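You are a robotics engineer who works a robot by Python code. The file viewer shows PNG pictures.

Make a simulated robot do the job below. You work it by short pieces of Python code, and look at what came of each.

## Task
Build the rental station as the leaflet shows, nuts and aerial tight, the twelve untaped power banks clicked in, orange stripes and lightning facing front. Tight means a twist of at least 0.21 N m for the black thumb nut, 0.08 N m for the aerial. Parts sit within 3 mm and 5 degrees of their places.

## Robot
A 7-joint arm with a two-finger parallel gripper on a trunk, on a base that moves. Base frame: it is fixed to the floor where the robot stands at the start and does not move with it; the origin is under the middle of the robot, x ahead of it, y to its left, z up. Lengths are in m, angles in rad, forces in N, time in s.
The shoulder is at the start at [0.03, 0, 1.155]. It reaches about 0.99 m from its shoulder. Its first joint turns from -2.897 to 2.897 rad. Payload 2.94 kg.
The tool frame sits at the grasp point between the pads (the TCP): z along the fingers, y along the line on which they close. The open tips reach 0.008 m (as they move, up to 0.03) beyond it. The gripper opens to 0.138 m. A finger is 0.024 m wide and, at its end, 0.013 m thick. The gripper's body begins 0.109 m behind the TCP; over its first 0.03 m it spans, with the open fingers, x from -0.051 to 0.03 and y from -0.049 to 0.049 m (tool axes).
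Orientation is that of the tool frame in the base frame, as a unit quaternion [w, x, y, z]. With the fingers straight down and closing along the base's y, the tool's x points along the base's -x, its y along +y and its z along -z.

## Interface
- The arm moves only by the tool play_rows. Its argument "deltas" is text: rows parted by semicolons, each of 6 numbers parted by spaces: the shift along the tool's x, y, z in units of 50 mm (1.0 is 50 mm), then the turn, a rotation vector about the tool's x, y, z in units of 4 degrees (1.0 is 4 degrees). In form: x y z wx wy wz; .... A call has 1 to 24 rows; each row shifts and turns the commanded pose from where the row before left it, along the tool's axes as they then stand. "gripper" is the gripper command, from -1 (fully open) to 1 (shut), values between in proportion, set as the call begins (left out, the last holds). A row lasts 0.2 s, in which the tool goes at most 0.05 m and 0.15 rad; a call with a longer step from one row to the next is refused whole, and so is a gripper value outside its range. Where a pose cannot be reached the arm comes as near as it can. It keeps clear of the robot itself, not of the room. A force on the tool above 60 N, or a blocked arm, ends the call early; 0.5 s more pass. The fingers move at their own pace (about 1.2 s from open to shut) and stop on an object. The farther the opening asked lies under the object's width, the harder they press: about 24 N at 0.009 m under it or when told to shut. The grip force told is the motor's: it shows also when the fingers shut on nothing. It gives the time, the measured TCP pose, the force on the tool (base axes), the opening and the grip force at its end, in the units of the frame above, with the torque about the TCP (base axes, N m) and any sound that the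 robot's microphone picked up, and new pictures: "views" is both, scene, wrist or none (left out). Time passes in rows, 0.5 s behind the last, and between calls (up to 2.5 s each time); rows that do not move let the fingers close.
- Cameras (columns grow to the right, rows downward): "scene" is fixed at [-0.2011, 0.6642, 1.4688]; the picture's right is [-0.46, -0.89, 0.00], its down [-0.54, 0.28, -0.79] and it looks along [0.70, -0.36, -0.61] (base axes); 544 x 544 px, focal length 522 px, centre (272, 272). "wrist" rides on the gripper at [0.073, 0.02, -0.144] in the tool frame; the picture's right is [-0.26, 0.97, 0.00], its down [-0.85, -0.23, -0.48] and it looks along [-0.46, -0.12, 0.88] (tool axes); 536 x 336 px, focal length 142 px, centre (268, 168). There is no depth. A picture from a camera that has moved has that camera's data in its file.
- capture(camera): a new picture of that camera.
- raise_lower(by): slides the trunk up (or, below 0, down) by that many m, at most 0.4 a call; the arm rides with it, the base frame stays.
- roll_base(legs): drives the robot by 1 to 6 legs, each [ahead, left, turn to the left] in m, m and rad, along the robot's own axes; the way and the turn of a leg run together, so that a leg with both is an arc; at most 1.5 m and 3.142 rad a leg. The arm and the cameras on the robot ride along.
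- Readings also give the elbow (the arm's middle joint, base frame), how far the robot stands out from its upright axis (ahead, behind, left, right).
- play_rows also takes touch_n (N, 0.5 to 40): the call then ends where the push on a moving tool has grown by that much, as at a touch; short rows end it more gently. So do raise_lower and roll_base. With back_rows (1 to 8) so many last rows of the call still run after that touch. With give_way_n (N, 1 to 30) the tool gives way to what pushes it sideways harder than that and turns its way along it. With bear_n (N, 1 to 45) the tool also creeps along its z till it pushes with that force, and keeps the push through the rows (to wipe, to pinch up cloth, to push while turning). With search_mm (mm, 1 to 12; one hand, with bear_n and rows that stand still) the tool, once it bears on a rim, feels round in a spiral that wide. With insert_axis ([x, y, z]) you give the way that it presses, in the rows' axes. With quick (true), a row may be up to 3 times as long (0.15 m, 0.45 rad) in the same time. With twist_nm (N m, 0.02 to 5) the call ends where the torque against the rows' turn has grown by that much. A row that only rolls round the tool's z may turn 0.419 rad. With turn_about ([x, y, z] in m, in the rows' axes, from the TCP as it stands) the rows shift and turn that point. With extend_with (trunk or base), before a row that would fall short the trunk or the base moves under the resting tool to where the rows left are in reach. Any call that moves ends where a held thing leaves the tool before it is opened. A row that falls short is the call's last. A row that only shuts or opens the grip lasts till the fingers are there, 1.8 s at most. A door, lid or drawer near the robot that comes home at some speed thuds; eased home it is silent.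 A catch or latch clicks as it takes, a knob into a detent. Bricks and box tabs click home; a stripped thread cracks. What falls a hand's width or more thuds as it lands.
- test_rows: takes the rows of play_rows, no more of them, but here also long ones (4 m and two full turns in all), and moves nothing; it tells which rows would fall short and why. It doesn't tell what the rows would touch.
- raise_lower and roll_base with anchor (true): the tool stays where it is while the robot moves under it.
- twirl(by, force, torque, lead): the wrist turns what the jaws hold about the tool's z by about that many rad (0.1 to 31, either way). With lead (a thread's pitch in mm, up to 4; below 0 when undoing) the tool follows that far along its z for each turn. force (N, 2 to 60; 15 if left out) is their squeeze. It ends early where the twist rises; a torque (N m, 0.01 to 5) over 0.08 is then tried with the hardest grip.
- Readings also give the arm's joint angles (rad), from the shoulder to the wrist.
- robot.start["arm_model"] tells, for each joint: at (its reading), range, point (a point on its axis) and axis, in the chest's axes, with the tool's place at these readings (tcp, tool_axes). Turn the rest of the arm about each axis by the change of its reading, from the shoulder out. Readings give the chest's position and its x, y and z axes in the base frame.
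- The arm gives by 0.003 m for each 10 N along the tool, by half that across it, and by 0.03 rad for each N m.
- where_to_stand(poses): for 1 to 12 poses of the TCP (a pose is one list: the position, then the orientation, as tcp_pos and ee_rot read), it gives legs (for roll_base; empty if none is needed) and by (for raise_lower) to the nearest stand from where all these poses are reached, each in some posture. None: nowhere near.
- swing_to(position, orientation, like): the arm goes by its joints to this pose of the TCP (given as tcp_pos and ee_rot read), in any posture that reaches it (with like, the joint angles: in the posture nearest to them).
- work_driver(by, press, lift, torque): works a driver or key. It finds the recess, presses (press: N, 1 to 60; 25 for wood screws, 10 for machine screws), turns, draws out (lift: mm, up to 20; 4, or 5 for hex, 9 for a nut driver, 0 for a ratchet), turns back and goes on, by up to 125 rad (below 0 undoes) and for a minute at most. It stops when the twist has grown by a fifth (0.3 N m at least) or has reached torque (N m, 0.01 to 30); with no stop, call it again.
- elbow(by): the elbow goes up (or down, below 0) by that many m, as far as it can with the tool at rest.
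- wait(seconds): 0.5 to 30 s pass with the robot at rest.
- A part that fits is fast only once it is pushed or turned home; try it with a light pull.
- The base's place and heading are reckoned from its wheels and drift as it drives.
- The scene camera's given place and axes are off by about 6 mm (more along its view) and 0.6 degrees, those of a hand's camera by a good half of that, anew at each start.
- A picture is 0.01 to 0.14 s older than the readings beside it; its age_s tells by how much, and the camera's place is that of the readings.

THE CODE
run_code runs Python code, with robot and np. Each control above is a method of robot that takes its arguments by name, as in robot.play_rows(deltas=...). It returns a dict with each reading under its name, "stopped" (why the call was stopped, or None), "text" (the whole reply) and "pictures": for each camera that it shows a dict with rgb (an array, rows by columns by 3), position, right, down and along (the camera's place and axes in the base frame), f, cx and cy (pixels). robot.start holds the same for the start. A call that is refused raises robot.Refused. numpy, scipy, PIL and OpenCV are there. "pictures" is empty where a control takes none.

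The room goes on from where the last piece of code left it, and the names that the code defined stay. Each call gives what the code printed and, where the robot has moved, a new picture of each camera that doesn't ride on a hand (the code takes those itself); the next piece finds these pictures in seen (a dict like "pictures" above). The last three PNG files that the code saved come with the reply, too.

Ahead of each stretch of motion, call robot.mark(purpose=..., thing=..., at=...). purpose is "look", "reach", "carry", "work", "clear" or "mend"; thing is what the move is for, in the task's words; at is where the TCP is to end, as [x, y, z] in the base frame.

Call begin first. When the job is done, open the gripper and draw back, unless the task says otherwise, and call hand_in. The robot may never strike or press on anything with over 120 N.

Request:
begin()

```text
The code runs in /workdir/runs/start0.
time_s: 0.0
tcp_pos: [0.4313, -0.0309, 1.1717]
ee_rot: [0.0, 0.0, 1.0, 0.0]
wrist_force: [-0.1, -0.9, 0.3]
wrist_torque: [0.04, 0.0, 0.01]
finger_gap: 0.1381
gripper_force: 0.1
joint angles: [-0.421, 0.075, -0.529, 1.798, 0.04, 1.279, -0.117]
elbow: [0.0874, 0.0055, 1.5096]
trunk travel left (down, up): [-0.375, 0.079]
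robot x, y, heading: [0.0007, -0.0032, 0.002]
stands out: [0.482, 0.283, 0.283, 0.283]
chest position: [-0.0014, 0.0004, 1.1553]
chest axes: [[1.0, 0.0, 0.0], [0.0, 1.0, 0.0], [0.0, 0.0, 1.0]]
at 0 s; pictures: scene
```

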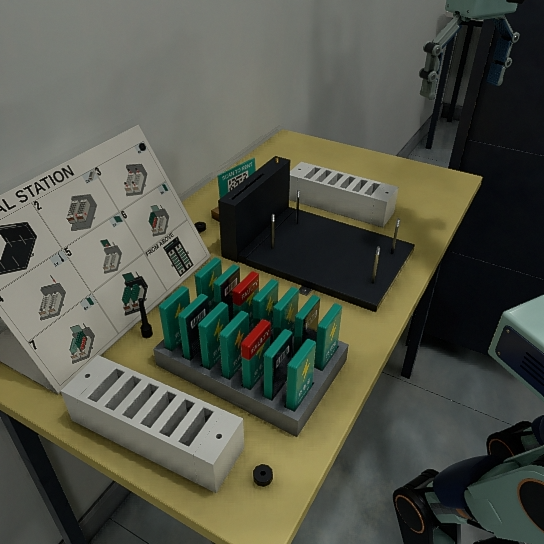

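```python
from PIL import Image
import cv2, json
print(robot.start.keys())
print(robot.start['arm_model'])
print(robot.start['text'])
s=robot.capture(camera='scene'); w=robot.capture(camera='wrist')
print(s.keys())
ps=s['pictures']['scene']; pw=w['pictures']['wrist']
print({k:v for k,v in ps.items() if k!='rgb'}); print({k:v for k,v in pw.items() if k!='rgb'})
def save(img,name,scale=1,box=None):
    im=Image.fromarray(np.asarray(img).astype(np.uint8))
    if box: im=im.crop(box)
    if scale!=1: im=im.resize((int(im.width*scale),int(im.height*scale)),Image.LANCZOS)
    im.save(name)
save(ps['rgb'],'a.png',2)
save(pw['rgb'],'b.png',2)
save(ps['rgb'],'c.png',4,(0,110,230,400))
```

```text
dict_keys(['stopped', 'text', 'time_s', 'tcp_pos', 'ee_rot', 'wrist_force', 'wrist_torque', 'finger_gap', 'gripper_force', 'joint angles', 'elbow', 'trunk travel left (down, up)', 'robot x, y, heading', 'stands out', 'chest position', 'chest axes', 'pictures', 'arm_model'])
{'at': [-0.42097, 0.0747, -0.52866, 1.79769, 0.03927, 1.27915, -0.11781], 'range': [[-2.86234, 2.86234], [-1.46608, 2.05949], [-2.56563, 2.56563], [0.03491, 2.56563], [-2.86234, 2.86234], [-2.00713, 2.00713], [-3.00197, 3.00197]], 'point': [[0.03, 0.0, -0.14], [0.03, 0.0, 0.0], [0.0374, 0.0033, 0.1077], [0.0885, 0.0073, 0.3568], [0.2049, -0.0052, 0.3574], [0.4313, -0.0319, 0.289], [0.4313, -0.0319, 0.219]], 'axis': [[0.0, 0.0, -1.0], [-0.4086, 0.9127, 0.0], [0.0681, 0.0305, 0.9972], [0.1062, 0.9936, -0.0376], [0.9512, -0.1126, -0.2872], [0.1175, 0.9931, 0.0001], [0.0003, 0.0, -1.0]], 'slides': [False, False, False, False, False, False, False], 'tcp': [0.4314, -0.0319, 0.017], 'tool_axes': [[-1.0, 0.0, -0.0003], [0.0, 1.0, 0.0], [0.0003, 0.0, -1.0]]}
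time_s: 0.0
tcp_pos: [0.4313, -0.0309, 1.1717]
ee_rot: [0.0, 0.0, 1.0, 0.0]
wrist_force: [-0.1, -0.9, 0.3]
wrist_torque: [0.04, 0.0, 0.01]
finger_gap: 0.1381
gripper_force: 0.1
joint angles: [-0.421, 0.075, -0.529, 1.798, 0.04, 1.279, -0.117]
elbow: [0.0874, 0.0055, 1.5096]
trunk travel left (down, up): [-0.375, 0.079]
robot x, y, heading: [0.0007, -0.0032, 0.002]
stands out: [0.482, 0.283, 0.283, 0.283]
chest position: [-0.0014, 0.0004, 1.1553]
chest axes: [[1.0, 0.0, 0.0], [0.0, 1.0, 0.0], [0.0, 0.0, 1.0]]
dict_keys(['stopped', 'text', 'taken', 'pictures'])
{'position': array([-0.2011,  0.6642,  1.4688]), 'right': array([-0.4596, -0.8881,  0.    ]), 'down': array([-0.5448,  0.2819, -0.7897]), 'along': array([ 0.7014, -0.3629, -0.6135]), 'f': 522.3, 'cx': 272.0, 'cy': 272.0, 'age_s': 0.08}
{'position': array([ 0.3589, -0.0114,  1.3161]), 'right': array([2.618e-01, 9.652e-01, 6.000e-04]), 'down': array([ 0.8486, -0.2305,  0.4762]), 'along': array([ 0.4598, -0.1242, -0.8793]), 'f': 141.8, 'cx': 268.0, 'cy': 168.0, 'age_s': 0.019}
at 0 s; pictures: a.png, b.png, c.png
```

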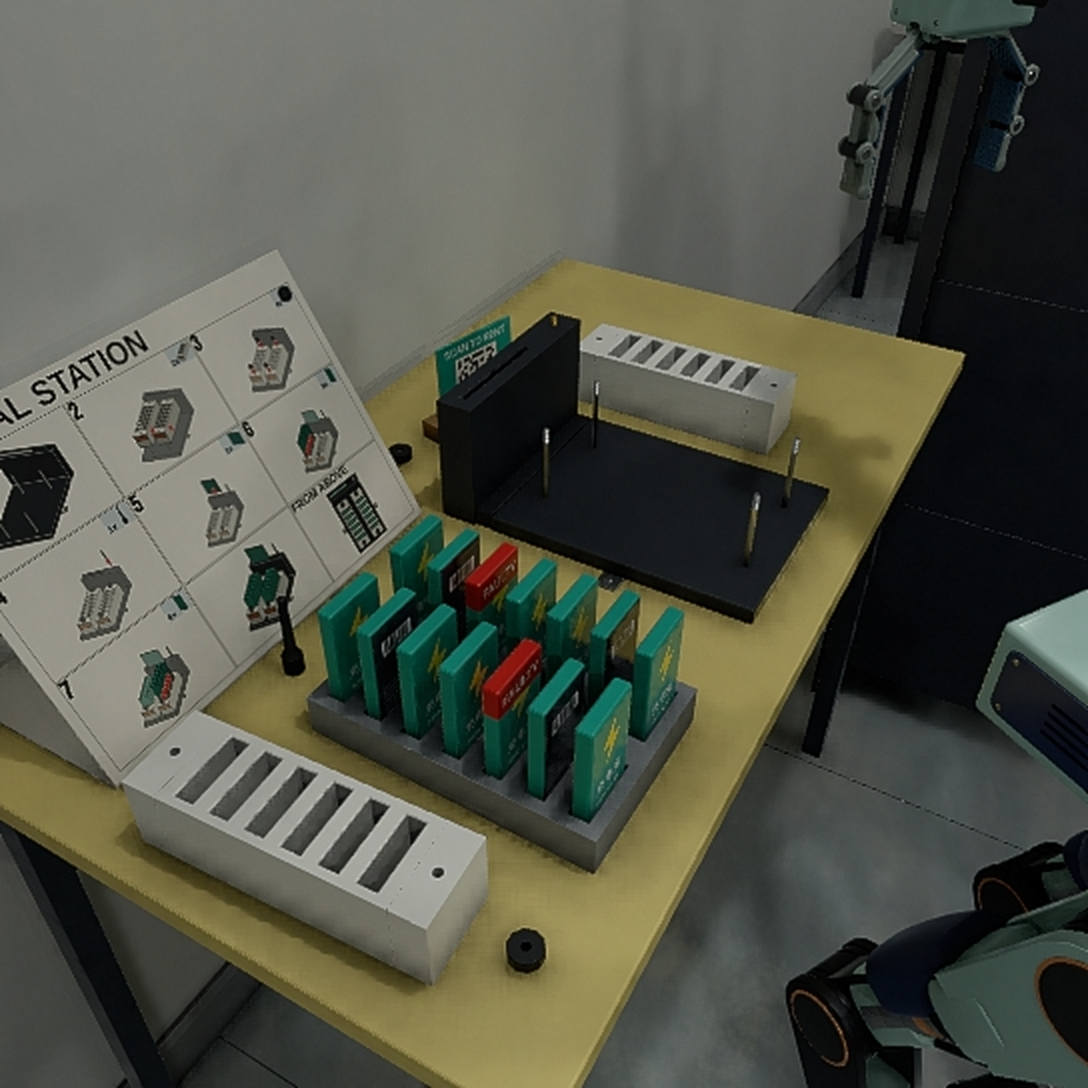

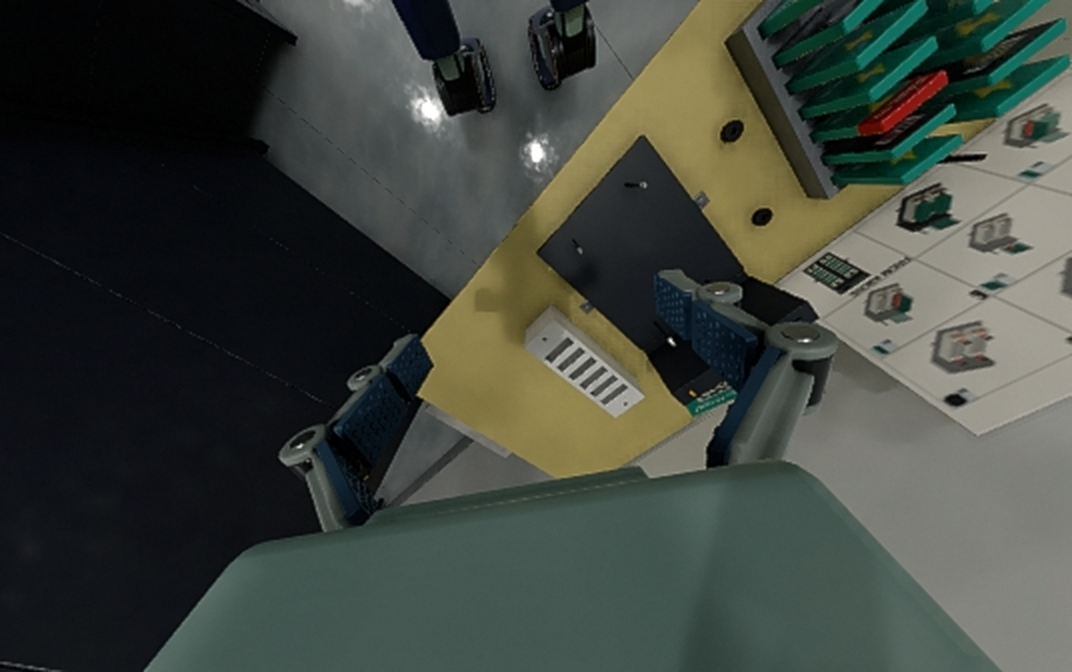

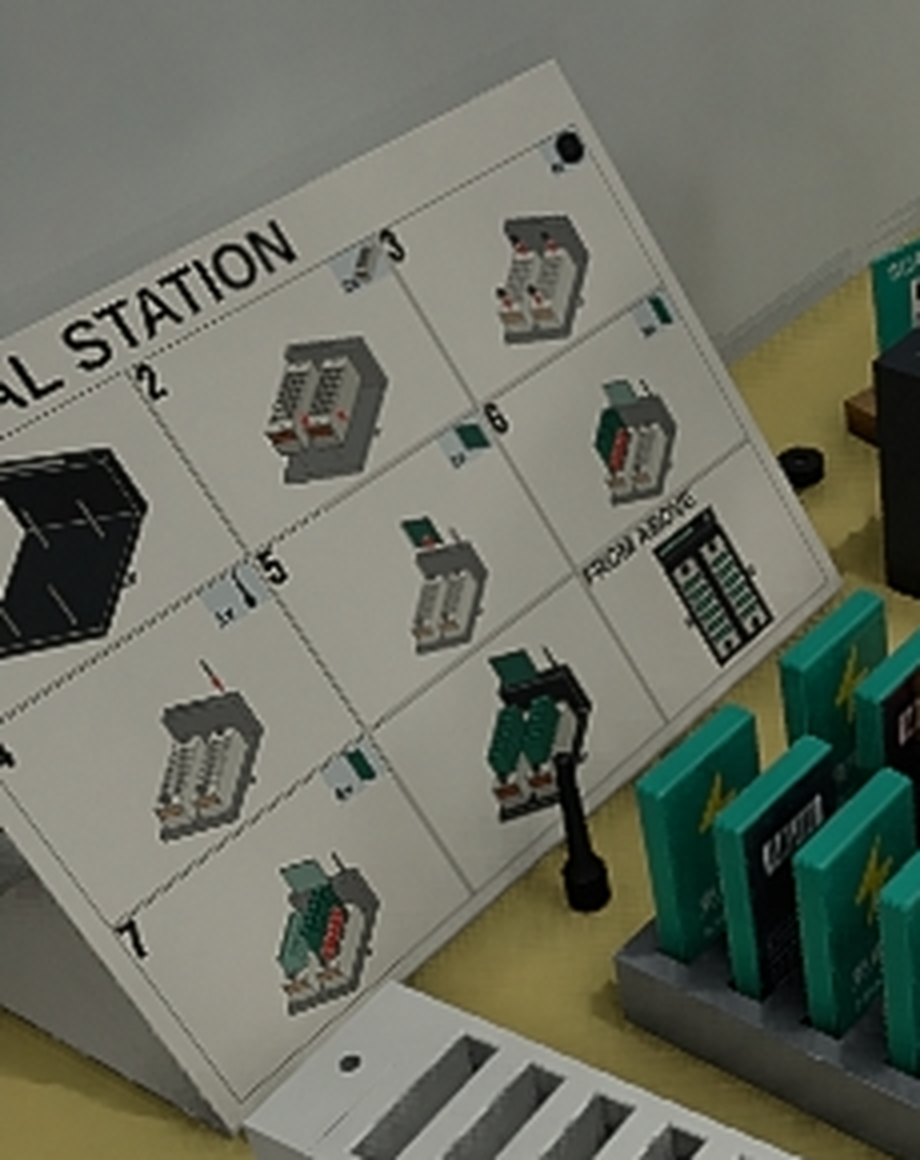

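```python
from scipy.spatial.transform import Rotation as Rot
def ray(p,u,v):
    d=np.array(p['along'])+np.array(p['right'])*(u-p['cx'])/p['f']+np.array(p['down'])*(v-p['cy'])/p['f']
    return np.array(p['position']),d/np.linalg.norm(d)
def onz(p,u,v,z):
    o,d=ray(p,u,v); return o+d*(z-o[2])/d[2]
def proj(p,X):
    X=np.asarray(X,float)-p['position']; z=X@p['along']
    return np.stack([p['cx']+p['f']*(X@p['right'])/z, p['cy']+p['f']*(X@p['down'])/z],-1)
def tri(obs):
    A=np.zeros((3,3));b=np.zeros(3);rs=[]
    for p,u,v in obs:
        o,d=ray(p,u,v);M=np.eye(3)-np.outer(d,d);A+=M;b+=M@o;rs.append((o,M))
    X=np.linalg.solve(A,b)
    return X,[round(float(np.linalg.norm(M@(X-o))),4) for o,M in rs]
np.set_printoptions(precision=4,suppress=True,linewidth=150)
S=[robot.capture(camera='scene')['pictures']['scene']['rgb'].astype(float) for i in range(8)]
W=[robot.capture(camera='wrist')['pictures']['wrist']['rgb'].astype(float) for i in range(8)]
print(np.abs(S[0]-S[1]).mean(),np.abs(W[0]-W[1]).mean())
ps0=dict(ps,rgb=np.mean(S,0)); pw0=dict(pw,rgb=np.mean(W,0))
def gam(a,g=0.6): return 255*(np.clip(a,0,255)/255)**g
save(gam(ps0['rgb']),'a.png',5,(190,130,430,330))
save(gam(pw0['rgb']),'b.png',4,(236,0,536,240))
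save(gam(ps0['rgb'],0.8),'c.png',4,(50,240,370,520))
```

```text
0.8137694186130334 2.622908522861881
at 0 s; pictures: a.png, b.png, c.png
```

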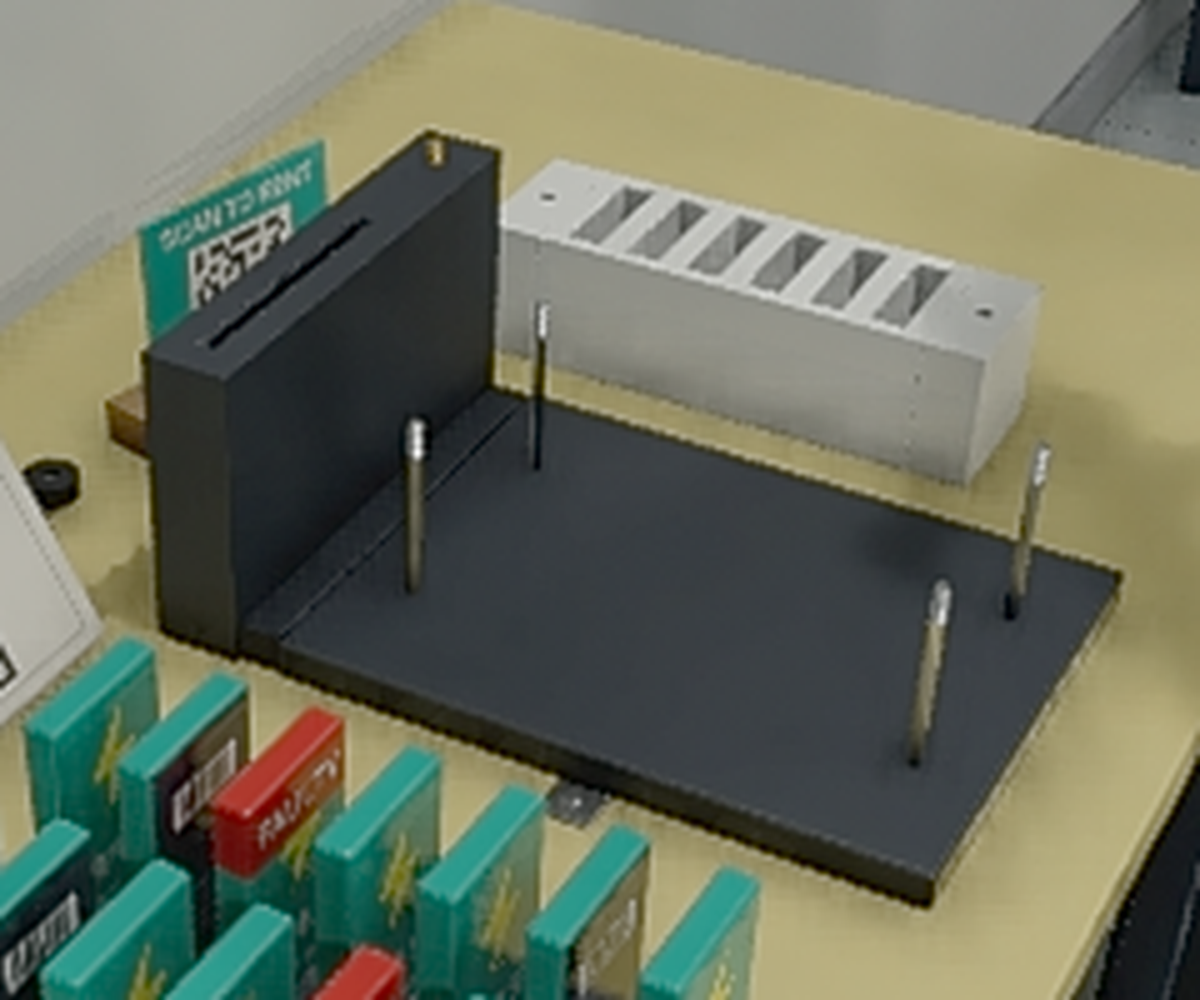

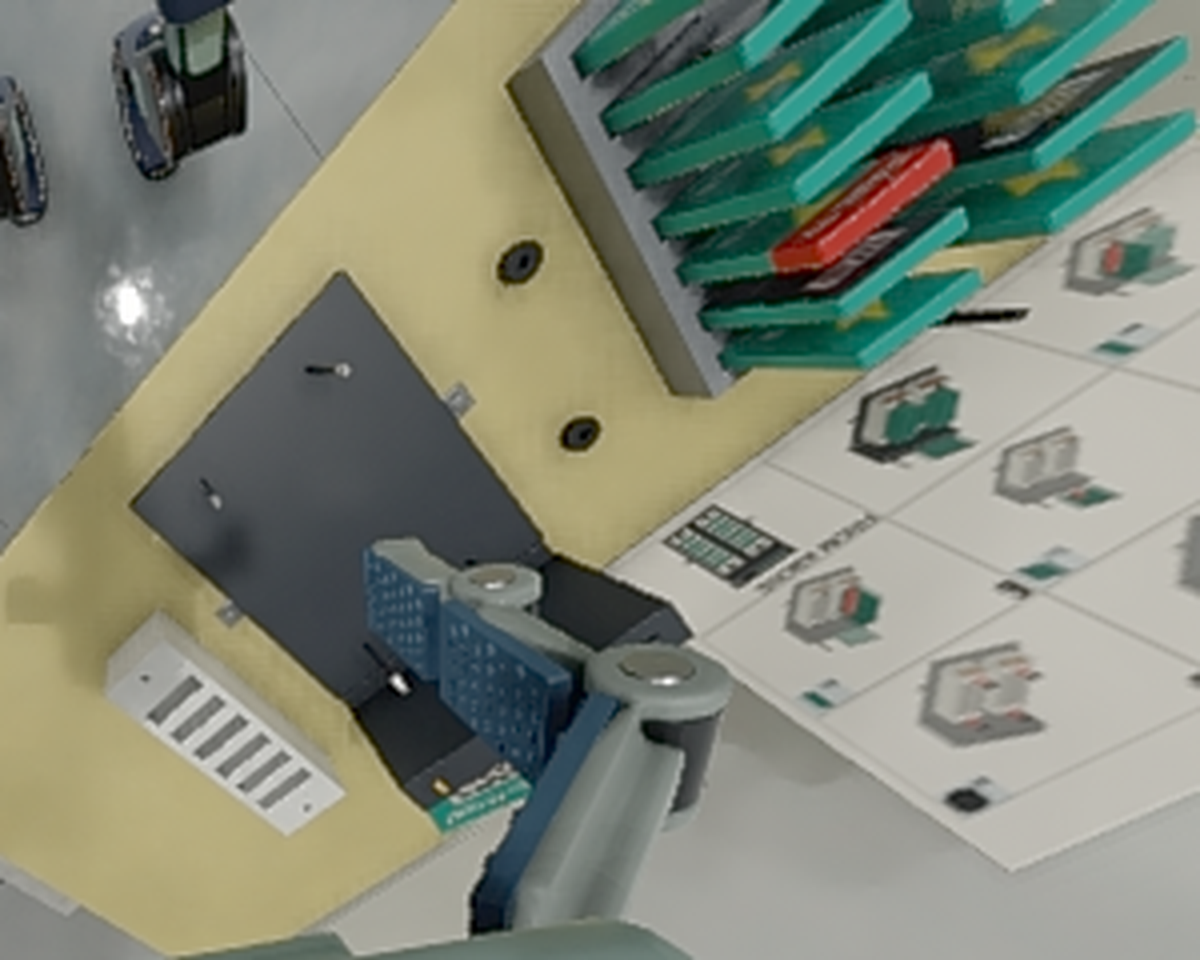

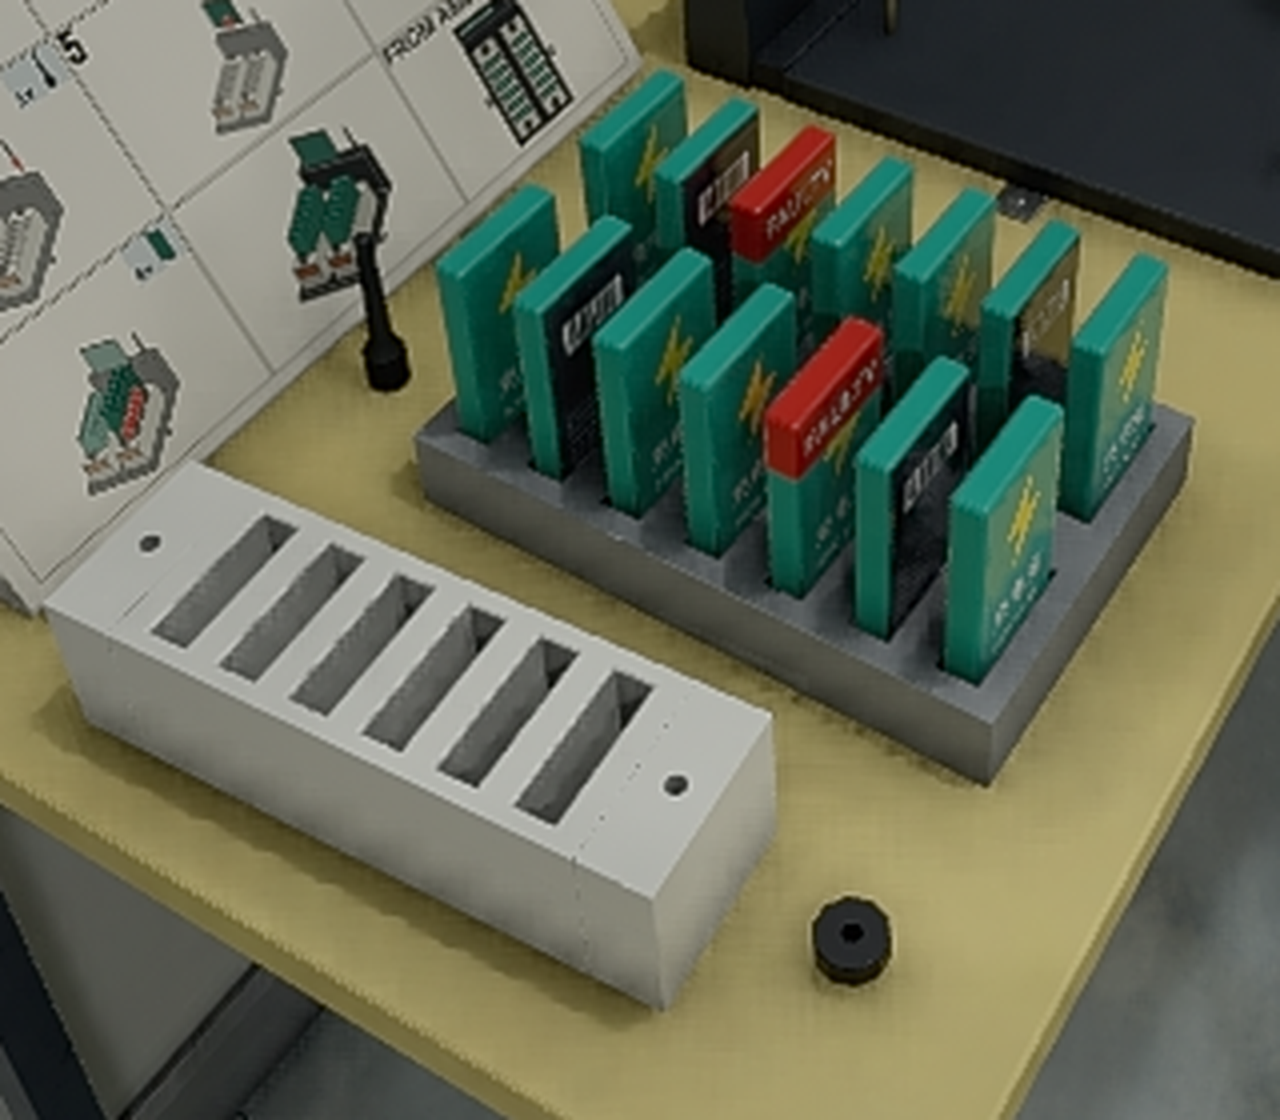

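```python
def sa(x,y): return (ps0,190+x/5-0.5,130+y/5-0.5)
def wb(x,y): return (pw0,236+x/4-0.5,y/4-0.5)
def sc(x,y): return (ps0,50+x/4-0.5,240+y/4-0.5)
pts={'plate FL top':[sa(935,880),wb(341,270)],'plate FR top':[sa(1122,572),wb(131,505)],
'stud FL top':[sa(941,585),wb(346,369)],'stud FR top':[sa(1043,448),wb(217,503)],'stud BR top':[sa(543,305),wb(404,688)],
'stud FL bot':[sa(915,762),wb(307,370)],'stud FR bot':[sa(1010,615),wb(203,482)],
'rackB hole F':[sa(985,312),wb(146,679)],'rackB hole B':[sa(547,197),wb(307,808)],
'rackB FL top':[sa(982,360),wb(166,643)],'rackB FR top':[sa(1043,288),wb(106,690)],'rackB BR top':[sa(558,159),wb(288,836)],
'rackB FL bot':[sa(968,485),wb(160,612)],
'aer stud':[sa(436,143),wb(441,789)],'tab':[sa(575,803),wb(457,400)],
'tray FR top':[sc(1195,420),wb(540,55)],
'table corner':[(ps0,482,176.5),(pw0,209,197.5)]}
for k,v in pts.items(): print(k,*tri(v))
```

```text
plate FL top [0.3465 0.1548 0.8266] [0.0087, 0.0087]
plate FR top [ 0.4649 -0.0306  0.8328] [0.0099, 0.0099]
stud FL top [0.4022 0.1246 0.9142] [0.0087, 0.0087]
stud FR top [0.462  0.0307 0.9134] [0.0085, 0.0085]
stud BR top [0.6527 0.152  0.9108] [0.0092, 0.0092]
stud FL bot [0.4029 0.1233 0.8299] [0.0088, 0.0088]
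stud FR bot [0.4626 0.0309 0.8315] [0.0095, 0.0095]
rackB hole F [ 0.6045 -0.0554  0.8803] [0.0099, 0.0099]
rackB hole B [0.7995 0.0645 0.8748] [0.0106, 0.0106]
rackB FL top [ 0.5751 -0.0308  0.8778] [0.0089, 0.0089]
rackB FR top [ 0.606  -0.0912  0.8826] [0.0115, 0.0115]
rackB BR top [0.8319 0.04   0.8757] [0.0103, 0.0103]
rackB FL bot [ 0.5724 -0.032   0.8134] [0.0091, 0.0091]
aer stud [0.7331 0.1623 0.9525] [0.0106, 0.0106]
tab [0.458  0.2429 0.812 ] [0.0097, 0.0097]
tray FR top [0.2717 0.2708 0.8474] [0.0078, 0.0078]
table corner [ 0.6672 -0.3831  0.8266] [0.0251, 0.0251]
at 0 s; pictures: none, as the robot has not moved
```

```python
from scipy.optimize import least_squares
def Rcam(p): 
    R=np.stack([p['right'],p['down'],p['along']],1); U,_,Vt=np.linalg.svd(R); return U@Vt
def adj(p,d):
    # d: 3 shift (camera axes), 3 rotvec (camera axes)
    R=Rcam(p); R2=R@Rot.from_rotvec(d[3:6]).as_matrix()
    return dict(p,position=np.array(p['position'])+R@d[:3],right=R2[:,0],down=R2[:,1],along=R2[:,2])
names=[k for k in pts if k!='table corner']
X0=np.array([tri(pts[k])[0] for k in names])
def res(x):
    a=adj(ps0,x[:6]);b=adj(pw0,x[6:12]);X=x[12:].reshape(-1,3);r=[]
    for k,P in zip(names,X):
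        r+=list((proj(a,P)-pts[k][0][1:])/0.6); r+=list((proj(b,P)-pts[k][1][1:])/0.6)
    D=dict(zip(names,X))
    for grp in (['plate FL top','plate FR top','stud FL bot','stud FR bot'],['stud FL top','stud FR top','stud BR top'],['rackB hole F','rackB hole B','rackB FL top','rackB FR top','rackB BR top']):
        z=np.array([D[g][2] for g in grp]); r+=list((z-z.mean())/0.0003)
    r+=list(x[:3]/[.005,.005,.009])+list(x[3:6]/0.008)+list(x[6:9]/0.003)+list(x[9:12]/0.005)
    return np.array(r)
o=least_squares(res,np.r_[np.zeros(12),X0.ravel()])
print(o.x[:12],o.cost)
psA=adj(ps0,o.x[:6]);pwA=adj(pw0,o.x[6:12])
D=dict(zip(names,o.x[12:].reshape(-1,3)))
d=D['stud BR top']-D['stud FR top']; th=np.arctan2(d[1],d[0]); print(np.degrees(th),np.linalg.norm(d))
def toT(P,th=th): return Rot.from_euler('z',-th).apply(P)
for k in names: print(k,D[k],toT(D[k]))
zt=D['rackB FL bot'][2]; zr=D['rackB hole F'][2]
for k,(u,v,z) in {'rackA hF':(*sc(676,785)[1:],zr),'rackA hB':(*sc(150,543)[1:],zr),'nut1':(*sc(852,930)[1:],zt+.014),'nut4':(*sa(50,473)[1:],zt+.014),'aerial':(*sc(389,378)[1:],zt),'signbase':(*sa(108,440)[1:],zt),'tray FL bot':(*sc(990,785)[1:],zt),'tray BL bot':(*sc(425,495)[1:],zt),'edge1':(290,543,zt),'edge2':(482,176.5,zt),'edge3':(282,129,zt),'leafL':(58,392,zt),'leafR':(210,256,zt)}.items():
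    P=onz(psA,u,v,z);print(k,P,toT(P))
for k,(x,y) in {'nut2':(522,262),'nut3':(582,433)}.items():
    P=onz(pwA,*wb(x,y)[1:],zt+.012);print(k,P,toT(P))
P,e=tri([(psA,*sa(323,141)[1:]),(pwA,*wb(443,833)[1:])]);print('sign TR',P,toT(P),e)
P,e=tri([(psA,138,125),(pwA,*wb(1012,870)[1:])]);print('leaf TR',P,toT(P),e)
# rectify leaflet
TR=P;BR=onz(psA,210,256,zt);BL=onz(psA,58,392,zt);TL=TR+BL-BR
Wd,Hd=1400,int(1400*np.linalg.norm(TR-BR)/np.linalg.norm(BL-BR))
uu,vv=np.meshgrid(np.linspace(0,1,Wd),np.linspace(0,1,Hd))
G=TL+uu[...,None]*(TR-TL)+vv[...,None]*(BL-TL)
q=proj(psA,G).astype(np.float32)
save(gam(cv2.remap(ps0['rgb'].astype(np.float32),q[...,0],q[...,1],cv2.INTER_CUBIC),0.7),'a.png')
```

```text
[ 0.0031  0.0021 -0.0011 -0.0094  0.0081 -0.0001  0.001   0.0009 -0.0001 -0.0006  0.0011  0.0012] 5.947416372246888
32.55083490732353 0.22461272569419924
plate FL top [0.3409 0.1534 0.8211] [ 0.3699 -0.0541  0.8211]
plate FR top [ 0.4622 -0.0357  0.8212] [ 0.3704 -0.2788  0.8212]
stud FL top [0.398  0.1223 0.9067] [ 0.4013 -0.1111  0.9067]
stud FR top [0.4575 0.0276 0.9066] [ 0.4005 -0.2228  0.9066]
stud BR top [0.6468 0.1485 0.9067] [ 0.6251 -0.2228  0.9067]
stud FL bot [0.3986 0.1207 0.8212] [ 0.4009 -0.1128  0.8212]
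stud FR bot [0.4593 0.0269 0.8212] [ 0.4017 -0.2245  0.8212]
rackB hole F [ 0.6022 -0.0608  0.8709] [ 0.4749 -0.3752  0.8709]
rackB hole B [0.7919 0.0609 0.8709] [ 0.7003 -0.3747  0.8709]
rackB FL top [ 0.5704 -0.0346  0.8709] [ 0.4621 -0.336   0.8709]
rackB FR top [ 0.6061 -0.098   0.8709] [ 0.4581 -0.4087  0.8709]
rackB BR top [0.8247 0.0359 0.8709] [ 0.7145 -0.4135  0.8709]
rackB FL bot [ 0.5693 -0.0372  0.8032] [ 0.4598 -0.3377  0.8032]
aer stud [0.726  0.1585 0.9497] [ 0.6972 -0.257   0.9497]
tab [0.4536 0.2408 0.8062] [ 0.5119 -0.0411  0.8062]
tray FR top [0.2663 0.27   0.8419] [0.3697 0.0843 0.8419]
rackA hF [0.186  0.5334 0.8709] [0.4438 0.3496 0.8709]
rackA hB [0.3699 0.6643 0.8709] [0.6692 0.3609 0.8709]
nut1 [0.1415 0.4914 0.8172] [0.3837 0.3381 0.8172]
nut4 [0.7515 0.3419 0.8172] [ 0.8175 -0.1162  0.8172]
aerial [0.482  0.5496 0.8032] [0.702  0.204  0.8032]
signbase [0.7861 0.3003 0.8032] [ 0.8242 -0.1699  0.8032]
tray FL bot [0.1771 0.4166 0.8032] [0.3734 0.2559 0.8032]
tray BL bot [0.4083 0.5568 0.8032] [0.6437 0.2496 0.8032]
edge1 [0.0481 0.5007 0.8032] [0.3099 0.3962 0.8032]
edge2 [ 0.6431 -0.4217  0.8032] [ 0.3151 -0.7015  0.8032]
edge3 [ 1.1614 -0.0946  0.8032] [ 0.9281 -0.7046  0.8032]
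leafL [0.4216 0.7127 0.8032] [0.7388 0.3739 0.8032]
leafR [0.6461 0.3608 0.8032] [ 0.7388 -0.0436  0.8032]
nut2 [0.3705 0.281  0.8152] [0.4635 0.0375 0.8152]
nut3 [0.5035 0.3349 0.8152] [0.6046 0.0113 0.8152]
sign TR [0.8107 0.1734 0.9181] [ 0.7767 -0.29    0.9181] [0.0005, 0.0005]
leaf TR [0.7645 0.4417 1.0672] [ 0.882  -0.039   1.0672] [0.0016, 0.0016]
at 0 s; pictures: a.png
```

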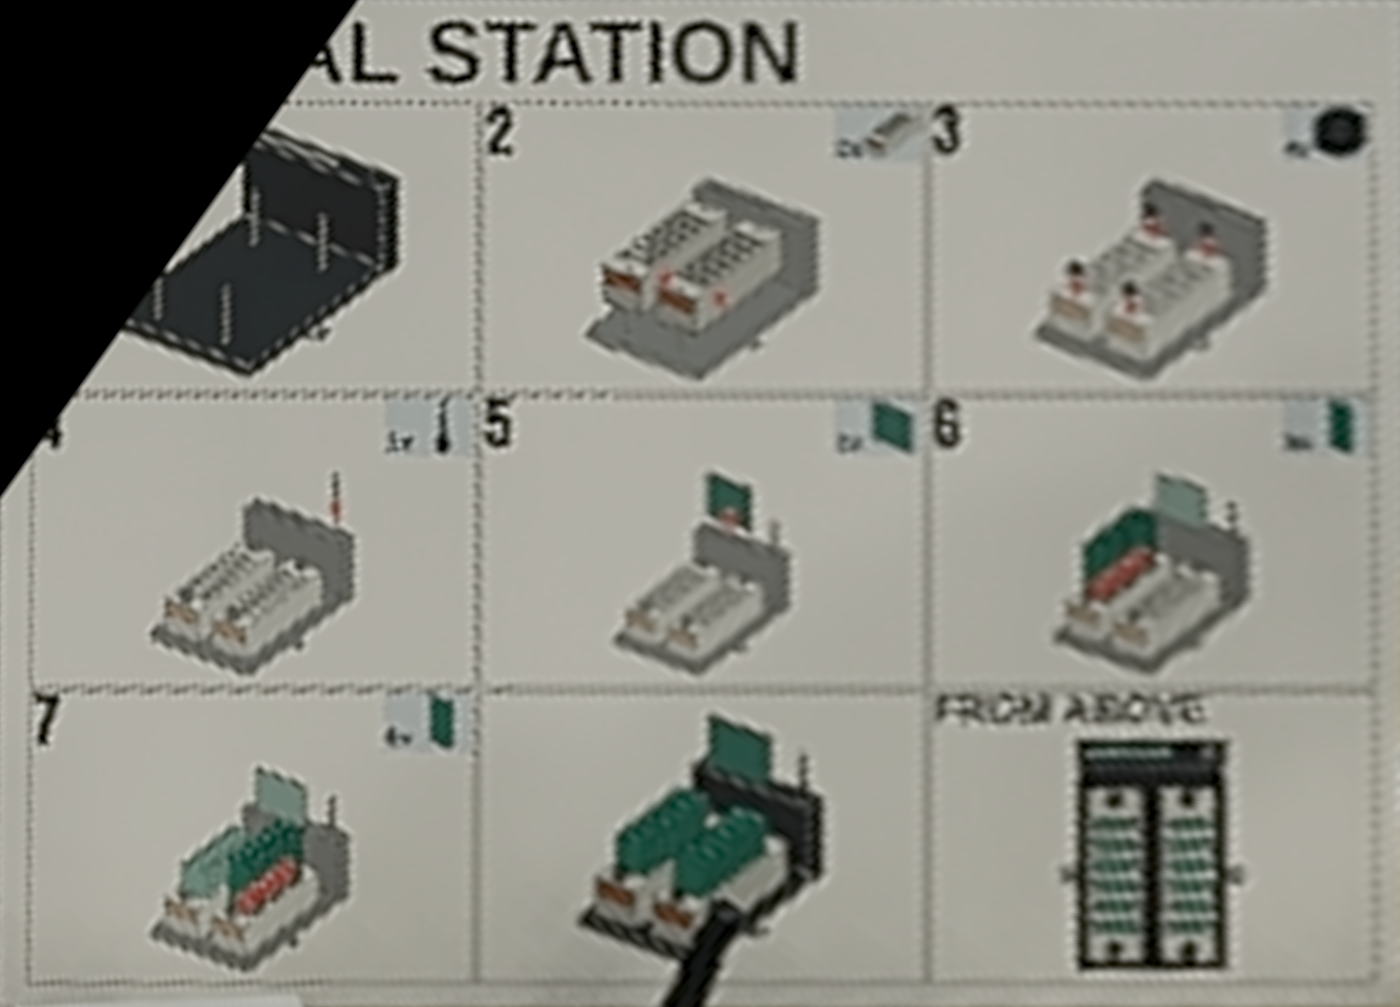

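```python
TH=np.radians(32.55)
RT=Rot.from_euler('z',TH)
def B(P): return RT.apply(np.asarray(P,float))
def T(P): return RT.inv().apply(np.asarray(P,float))
R0=Rot.from_quat([0,1,0,0])  # xyzw : start orientation
def ori(yaw_deg): return Rot.from_euler('z',TH+np.radians(yaw_deg))*R0
def wxyz(R): q=R.as_quat(); return [float(q[3]),float(q[0]),float(q[1]),float(q[2])]
def fromq(q): return Rot.from_quat([q[1],q[2],q[3],q[0]])
keyp={'rackA':((0.556,0.355,0.86),180),'rackB':((0.588,-0.375,0.86),180),'nut4':((0.8175,-0.116,0.83),0),'nut4up':((0.8175,-0.116,1.0),0),'sign':((0.78,-0.24,0.92),90),'signup':((0.78,-0.24,1.08),90),'aer':((0.702,0.204,0.84),0),'aerstud':((0.697,-0.257,1.0),0),'FL':((0.401,-0.111,0.92),0),'tray':((0.39,0.12,1.05),0),'nut1':((0.384,0.338,0.83),0)}
poses=[list(map(float,B(p)))+wxyz(ori(y)) for p,y in keyp.values()]
r=robot.where_to_stand(poses=poses); print(r['text'])
for (u,v,z) in [(410,510,0.08),(500,445,0.08),(505,318,0.8),(505,318,0.9),(505,318,1.0),(490,352,0.8),(437,485,0.3),(437,485,0.5)]:
    print(u,v,onz(psA,u,v,z))
for z in (0.2,0.4,0.6,0.8,1.0,1.155): print(z,proj(psA,[0,0,z]),proj(psA,[0.1,0,z]),proj(psA,[0.1,0.1,z]))
save(gam(ps0['rgb']),'a.png',3,(300,240,544,544))
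save(gam(pw0['rgb']),'b.png',5,(170,0,370,120))
```

```text
legs: [[0.375, 0.075, 0.0], [0.0, 0.0, 1.571]]
by: -0.3
410 510 [ 0.2479 -0.0074  0.08  ]
500 445 [ 0.2803 -0.3796  0.08  ]
505 318 [ 0.2194 -0.0536  0.8   ]
505 318 [0.1559 0.0536 0.9   ]
505 318 [0.0925 0.1608 1.    ]
490 352 [0.1697 0.0357 0.8   ]
437 485 [0.1944 0.0022 0.3   ]
437 485 [0.1261 0.1153 0.5   ]
0.2 [488.043  580.4532] [456.4169 540.0447] [423.6616 560.5916]
0.4 [514.1488 538.8525] [477.3896 496.5318] [441.5834 517.9598]
0.6 [547.2722 486.0689] [503.6069 442.1376] [464.1592 464.2573]
0.8 [590.6825 416.8928] [537.3173 372.1971] [493.4723 394.5285]
1.0 [650.0524 322.2843] [582.2688 278.9343] [533.0676 300.3408]
1.155 [713.5713 221.0643] [628.946  182.0911] [574.8095 201.0466]
at 0 s; pictures: scene, a.png, b.png
```

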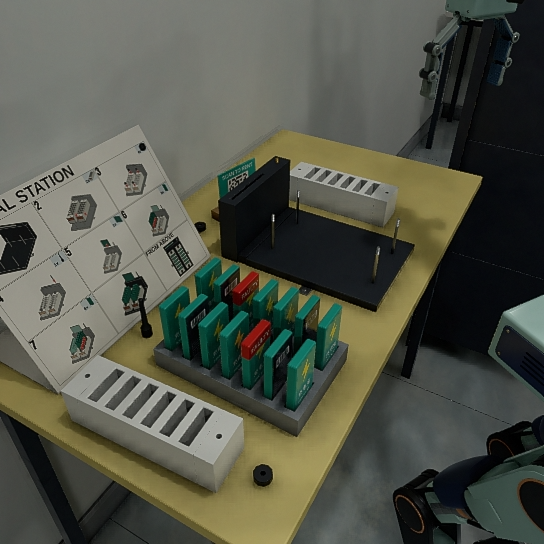

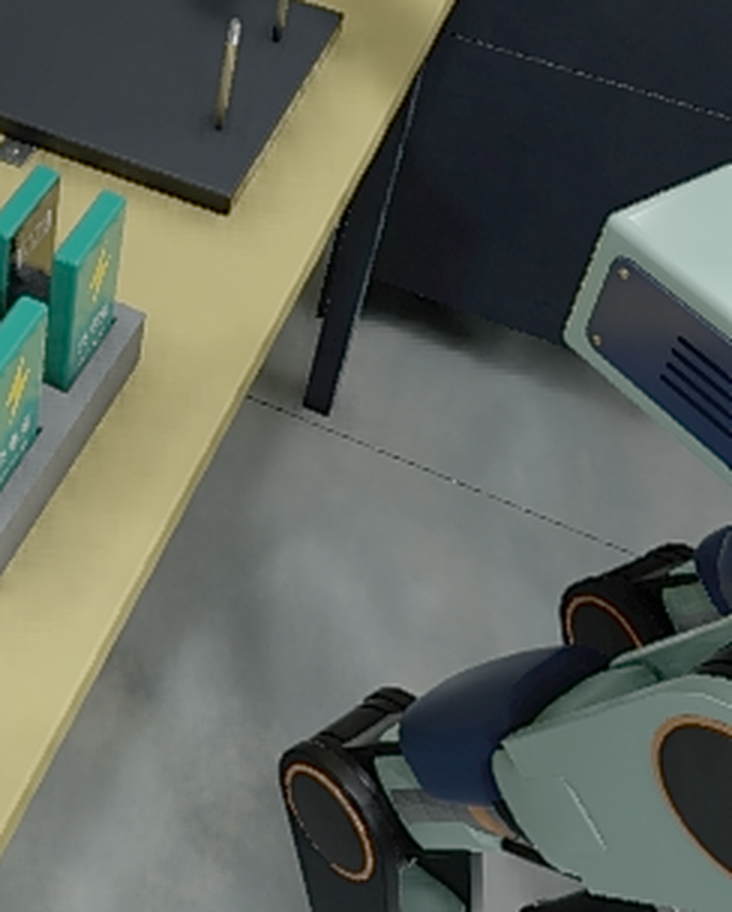

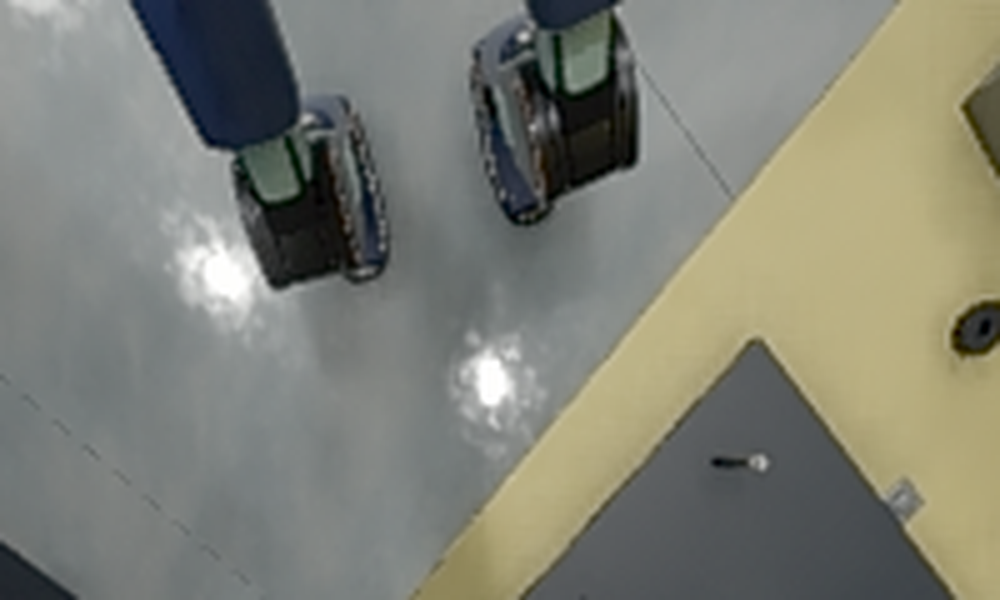

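```python
robot.mark(purpose='reach',thing='rack',at=list(map(float,B([0.536,-0.056,1.172]))))
r=robot.roll_base(legs=[[0.11,0.009,0.566]])
print(r['text'])
last=r
SHOTS=[]
def shot(tag,n=6,scene=False):
    ims=[robot.capture(camera='wrist')['pictures']['wrist'] for i in range(n)]
    p=dict(ims[-1],rgb=np.mean([i['rgb'].astype(float) for i in ims[1:]],0),tag=tag,tcp=np.array(last['tcp_pos']),q=np.array(last['ee_rot']),gap=last['finger_gap'])
    SHOTS.append(p); return p
def sshot(n=6):
    ims=[robot.capture(camera='scene')['pictures']['scene'] for i in range(n)]
    return dict(ims[-1],rgb=np.mean([i['rgb'].astype(float) for i in ims[1:]],0))
p=shot('stand'); print({k:v for k,v in p.items() if k!='rgb'})
print(T(r['tcp_pos']))
save(gam(p['rgb'],0.7),'a.png',3)
```

```text
time_s: 2.1
tcp_pos: [0.4864, 0.2444, 1.1713]
ee_rot: [0.0, -0.279, 0.96, 0.0]
wrist_force: [0.1, -0.2, 0.2]
wrist_torque: [0.03, -0.04, 0.0]
finger_gap: 0.1381
gripper_force: 0.0
joint angles: [-0.421, 0.075, -0.529, 1.798, 0.038, 1.279, -0.117]
elbow: [0.1737, 0.0923, 1.5106]
trunk travel left (down, up): [-0.375, 0.079]
robot x, y, heading: [0.1074, 0.0416, 0.571]
stands out: [0.482, 0.283, 0.283, 0.283]
chest position: [0.1051, 0.0397, 1.1539]
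chest axes: [[0.8441, 0.5362, 0.0001], [-0.5362, 0.8441, -0.0001], [-0.0002, 0.0, 1.0]]
{'position': array([0.4129, 0.2234, 1.3167]), 'right': array([-0.2955,  0.9553,  0.0007]), 'down': array([0.8397, 0.2594, 0.4771]), 'along': array([ 0.4556,  0.1415, -0.8789]), 'f': 141.8, 'cx': 268.0, 'cy': 168.0, 'age_s': 0.027, 'tag': 'stand', 'tcp': array([0.4864, 0.2444, 1.1713]), 'q': array([ 0.   , -0.279,  0.96 ,  0.   ]), 'gap': 0.1381}
[ 0.5415 -0.0557  1.1713]
at 2 s; pictures: scene, a.png
```

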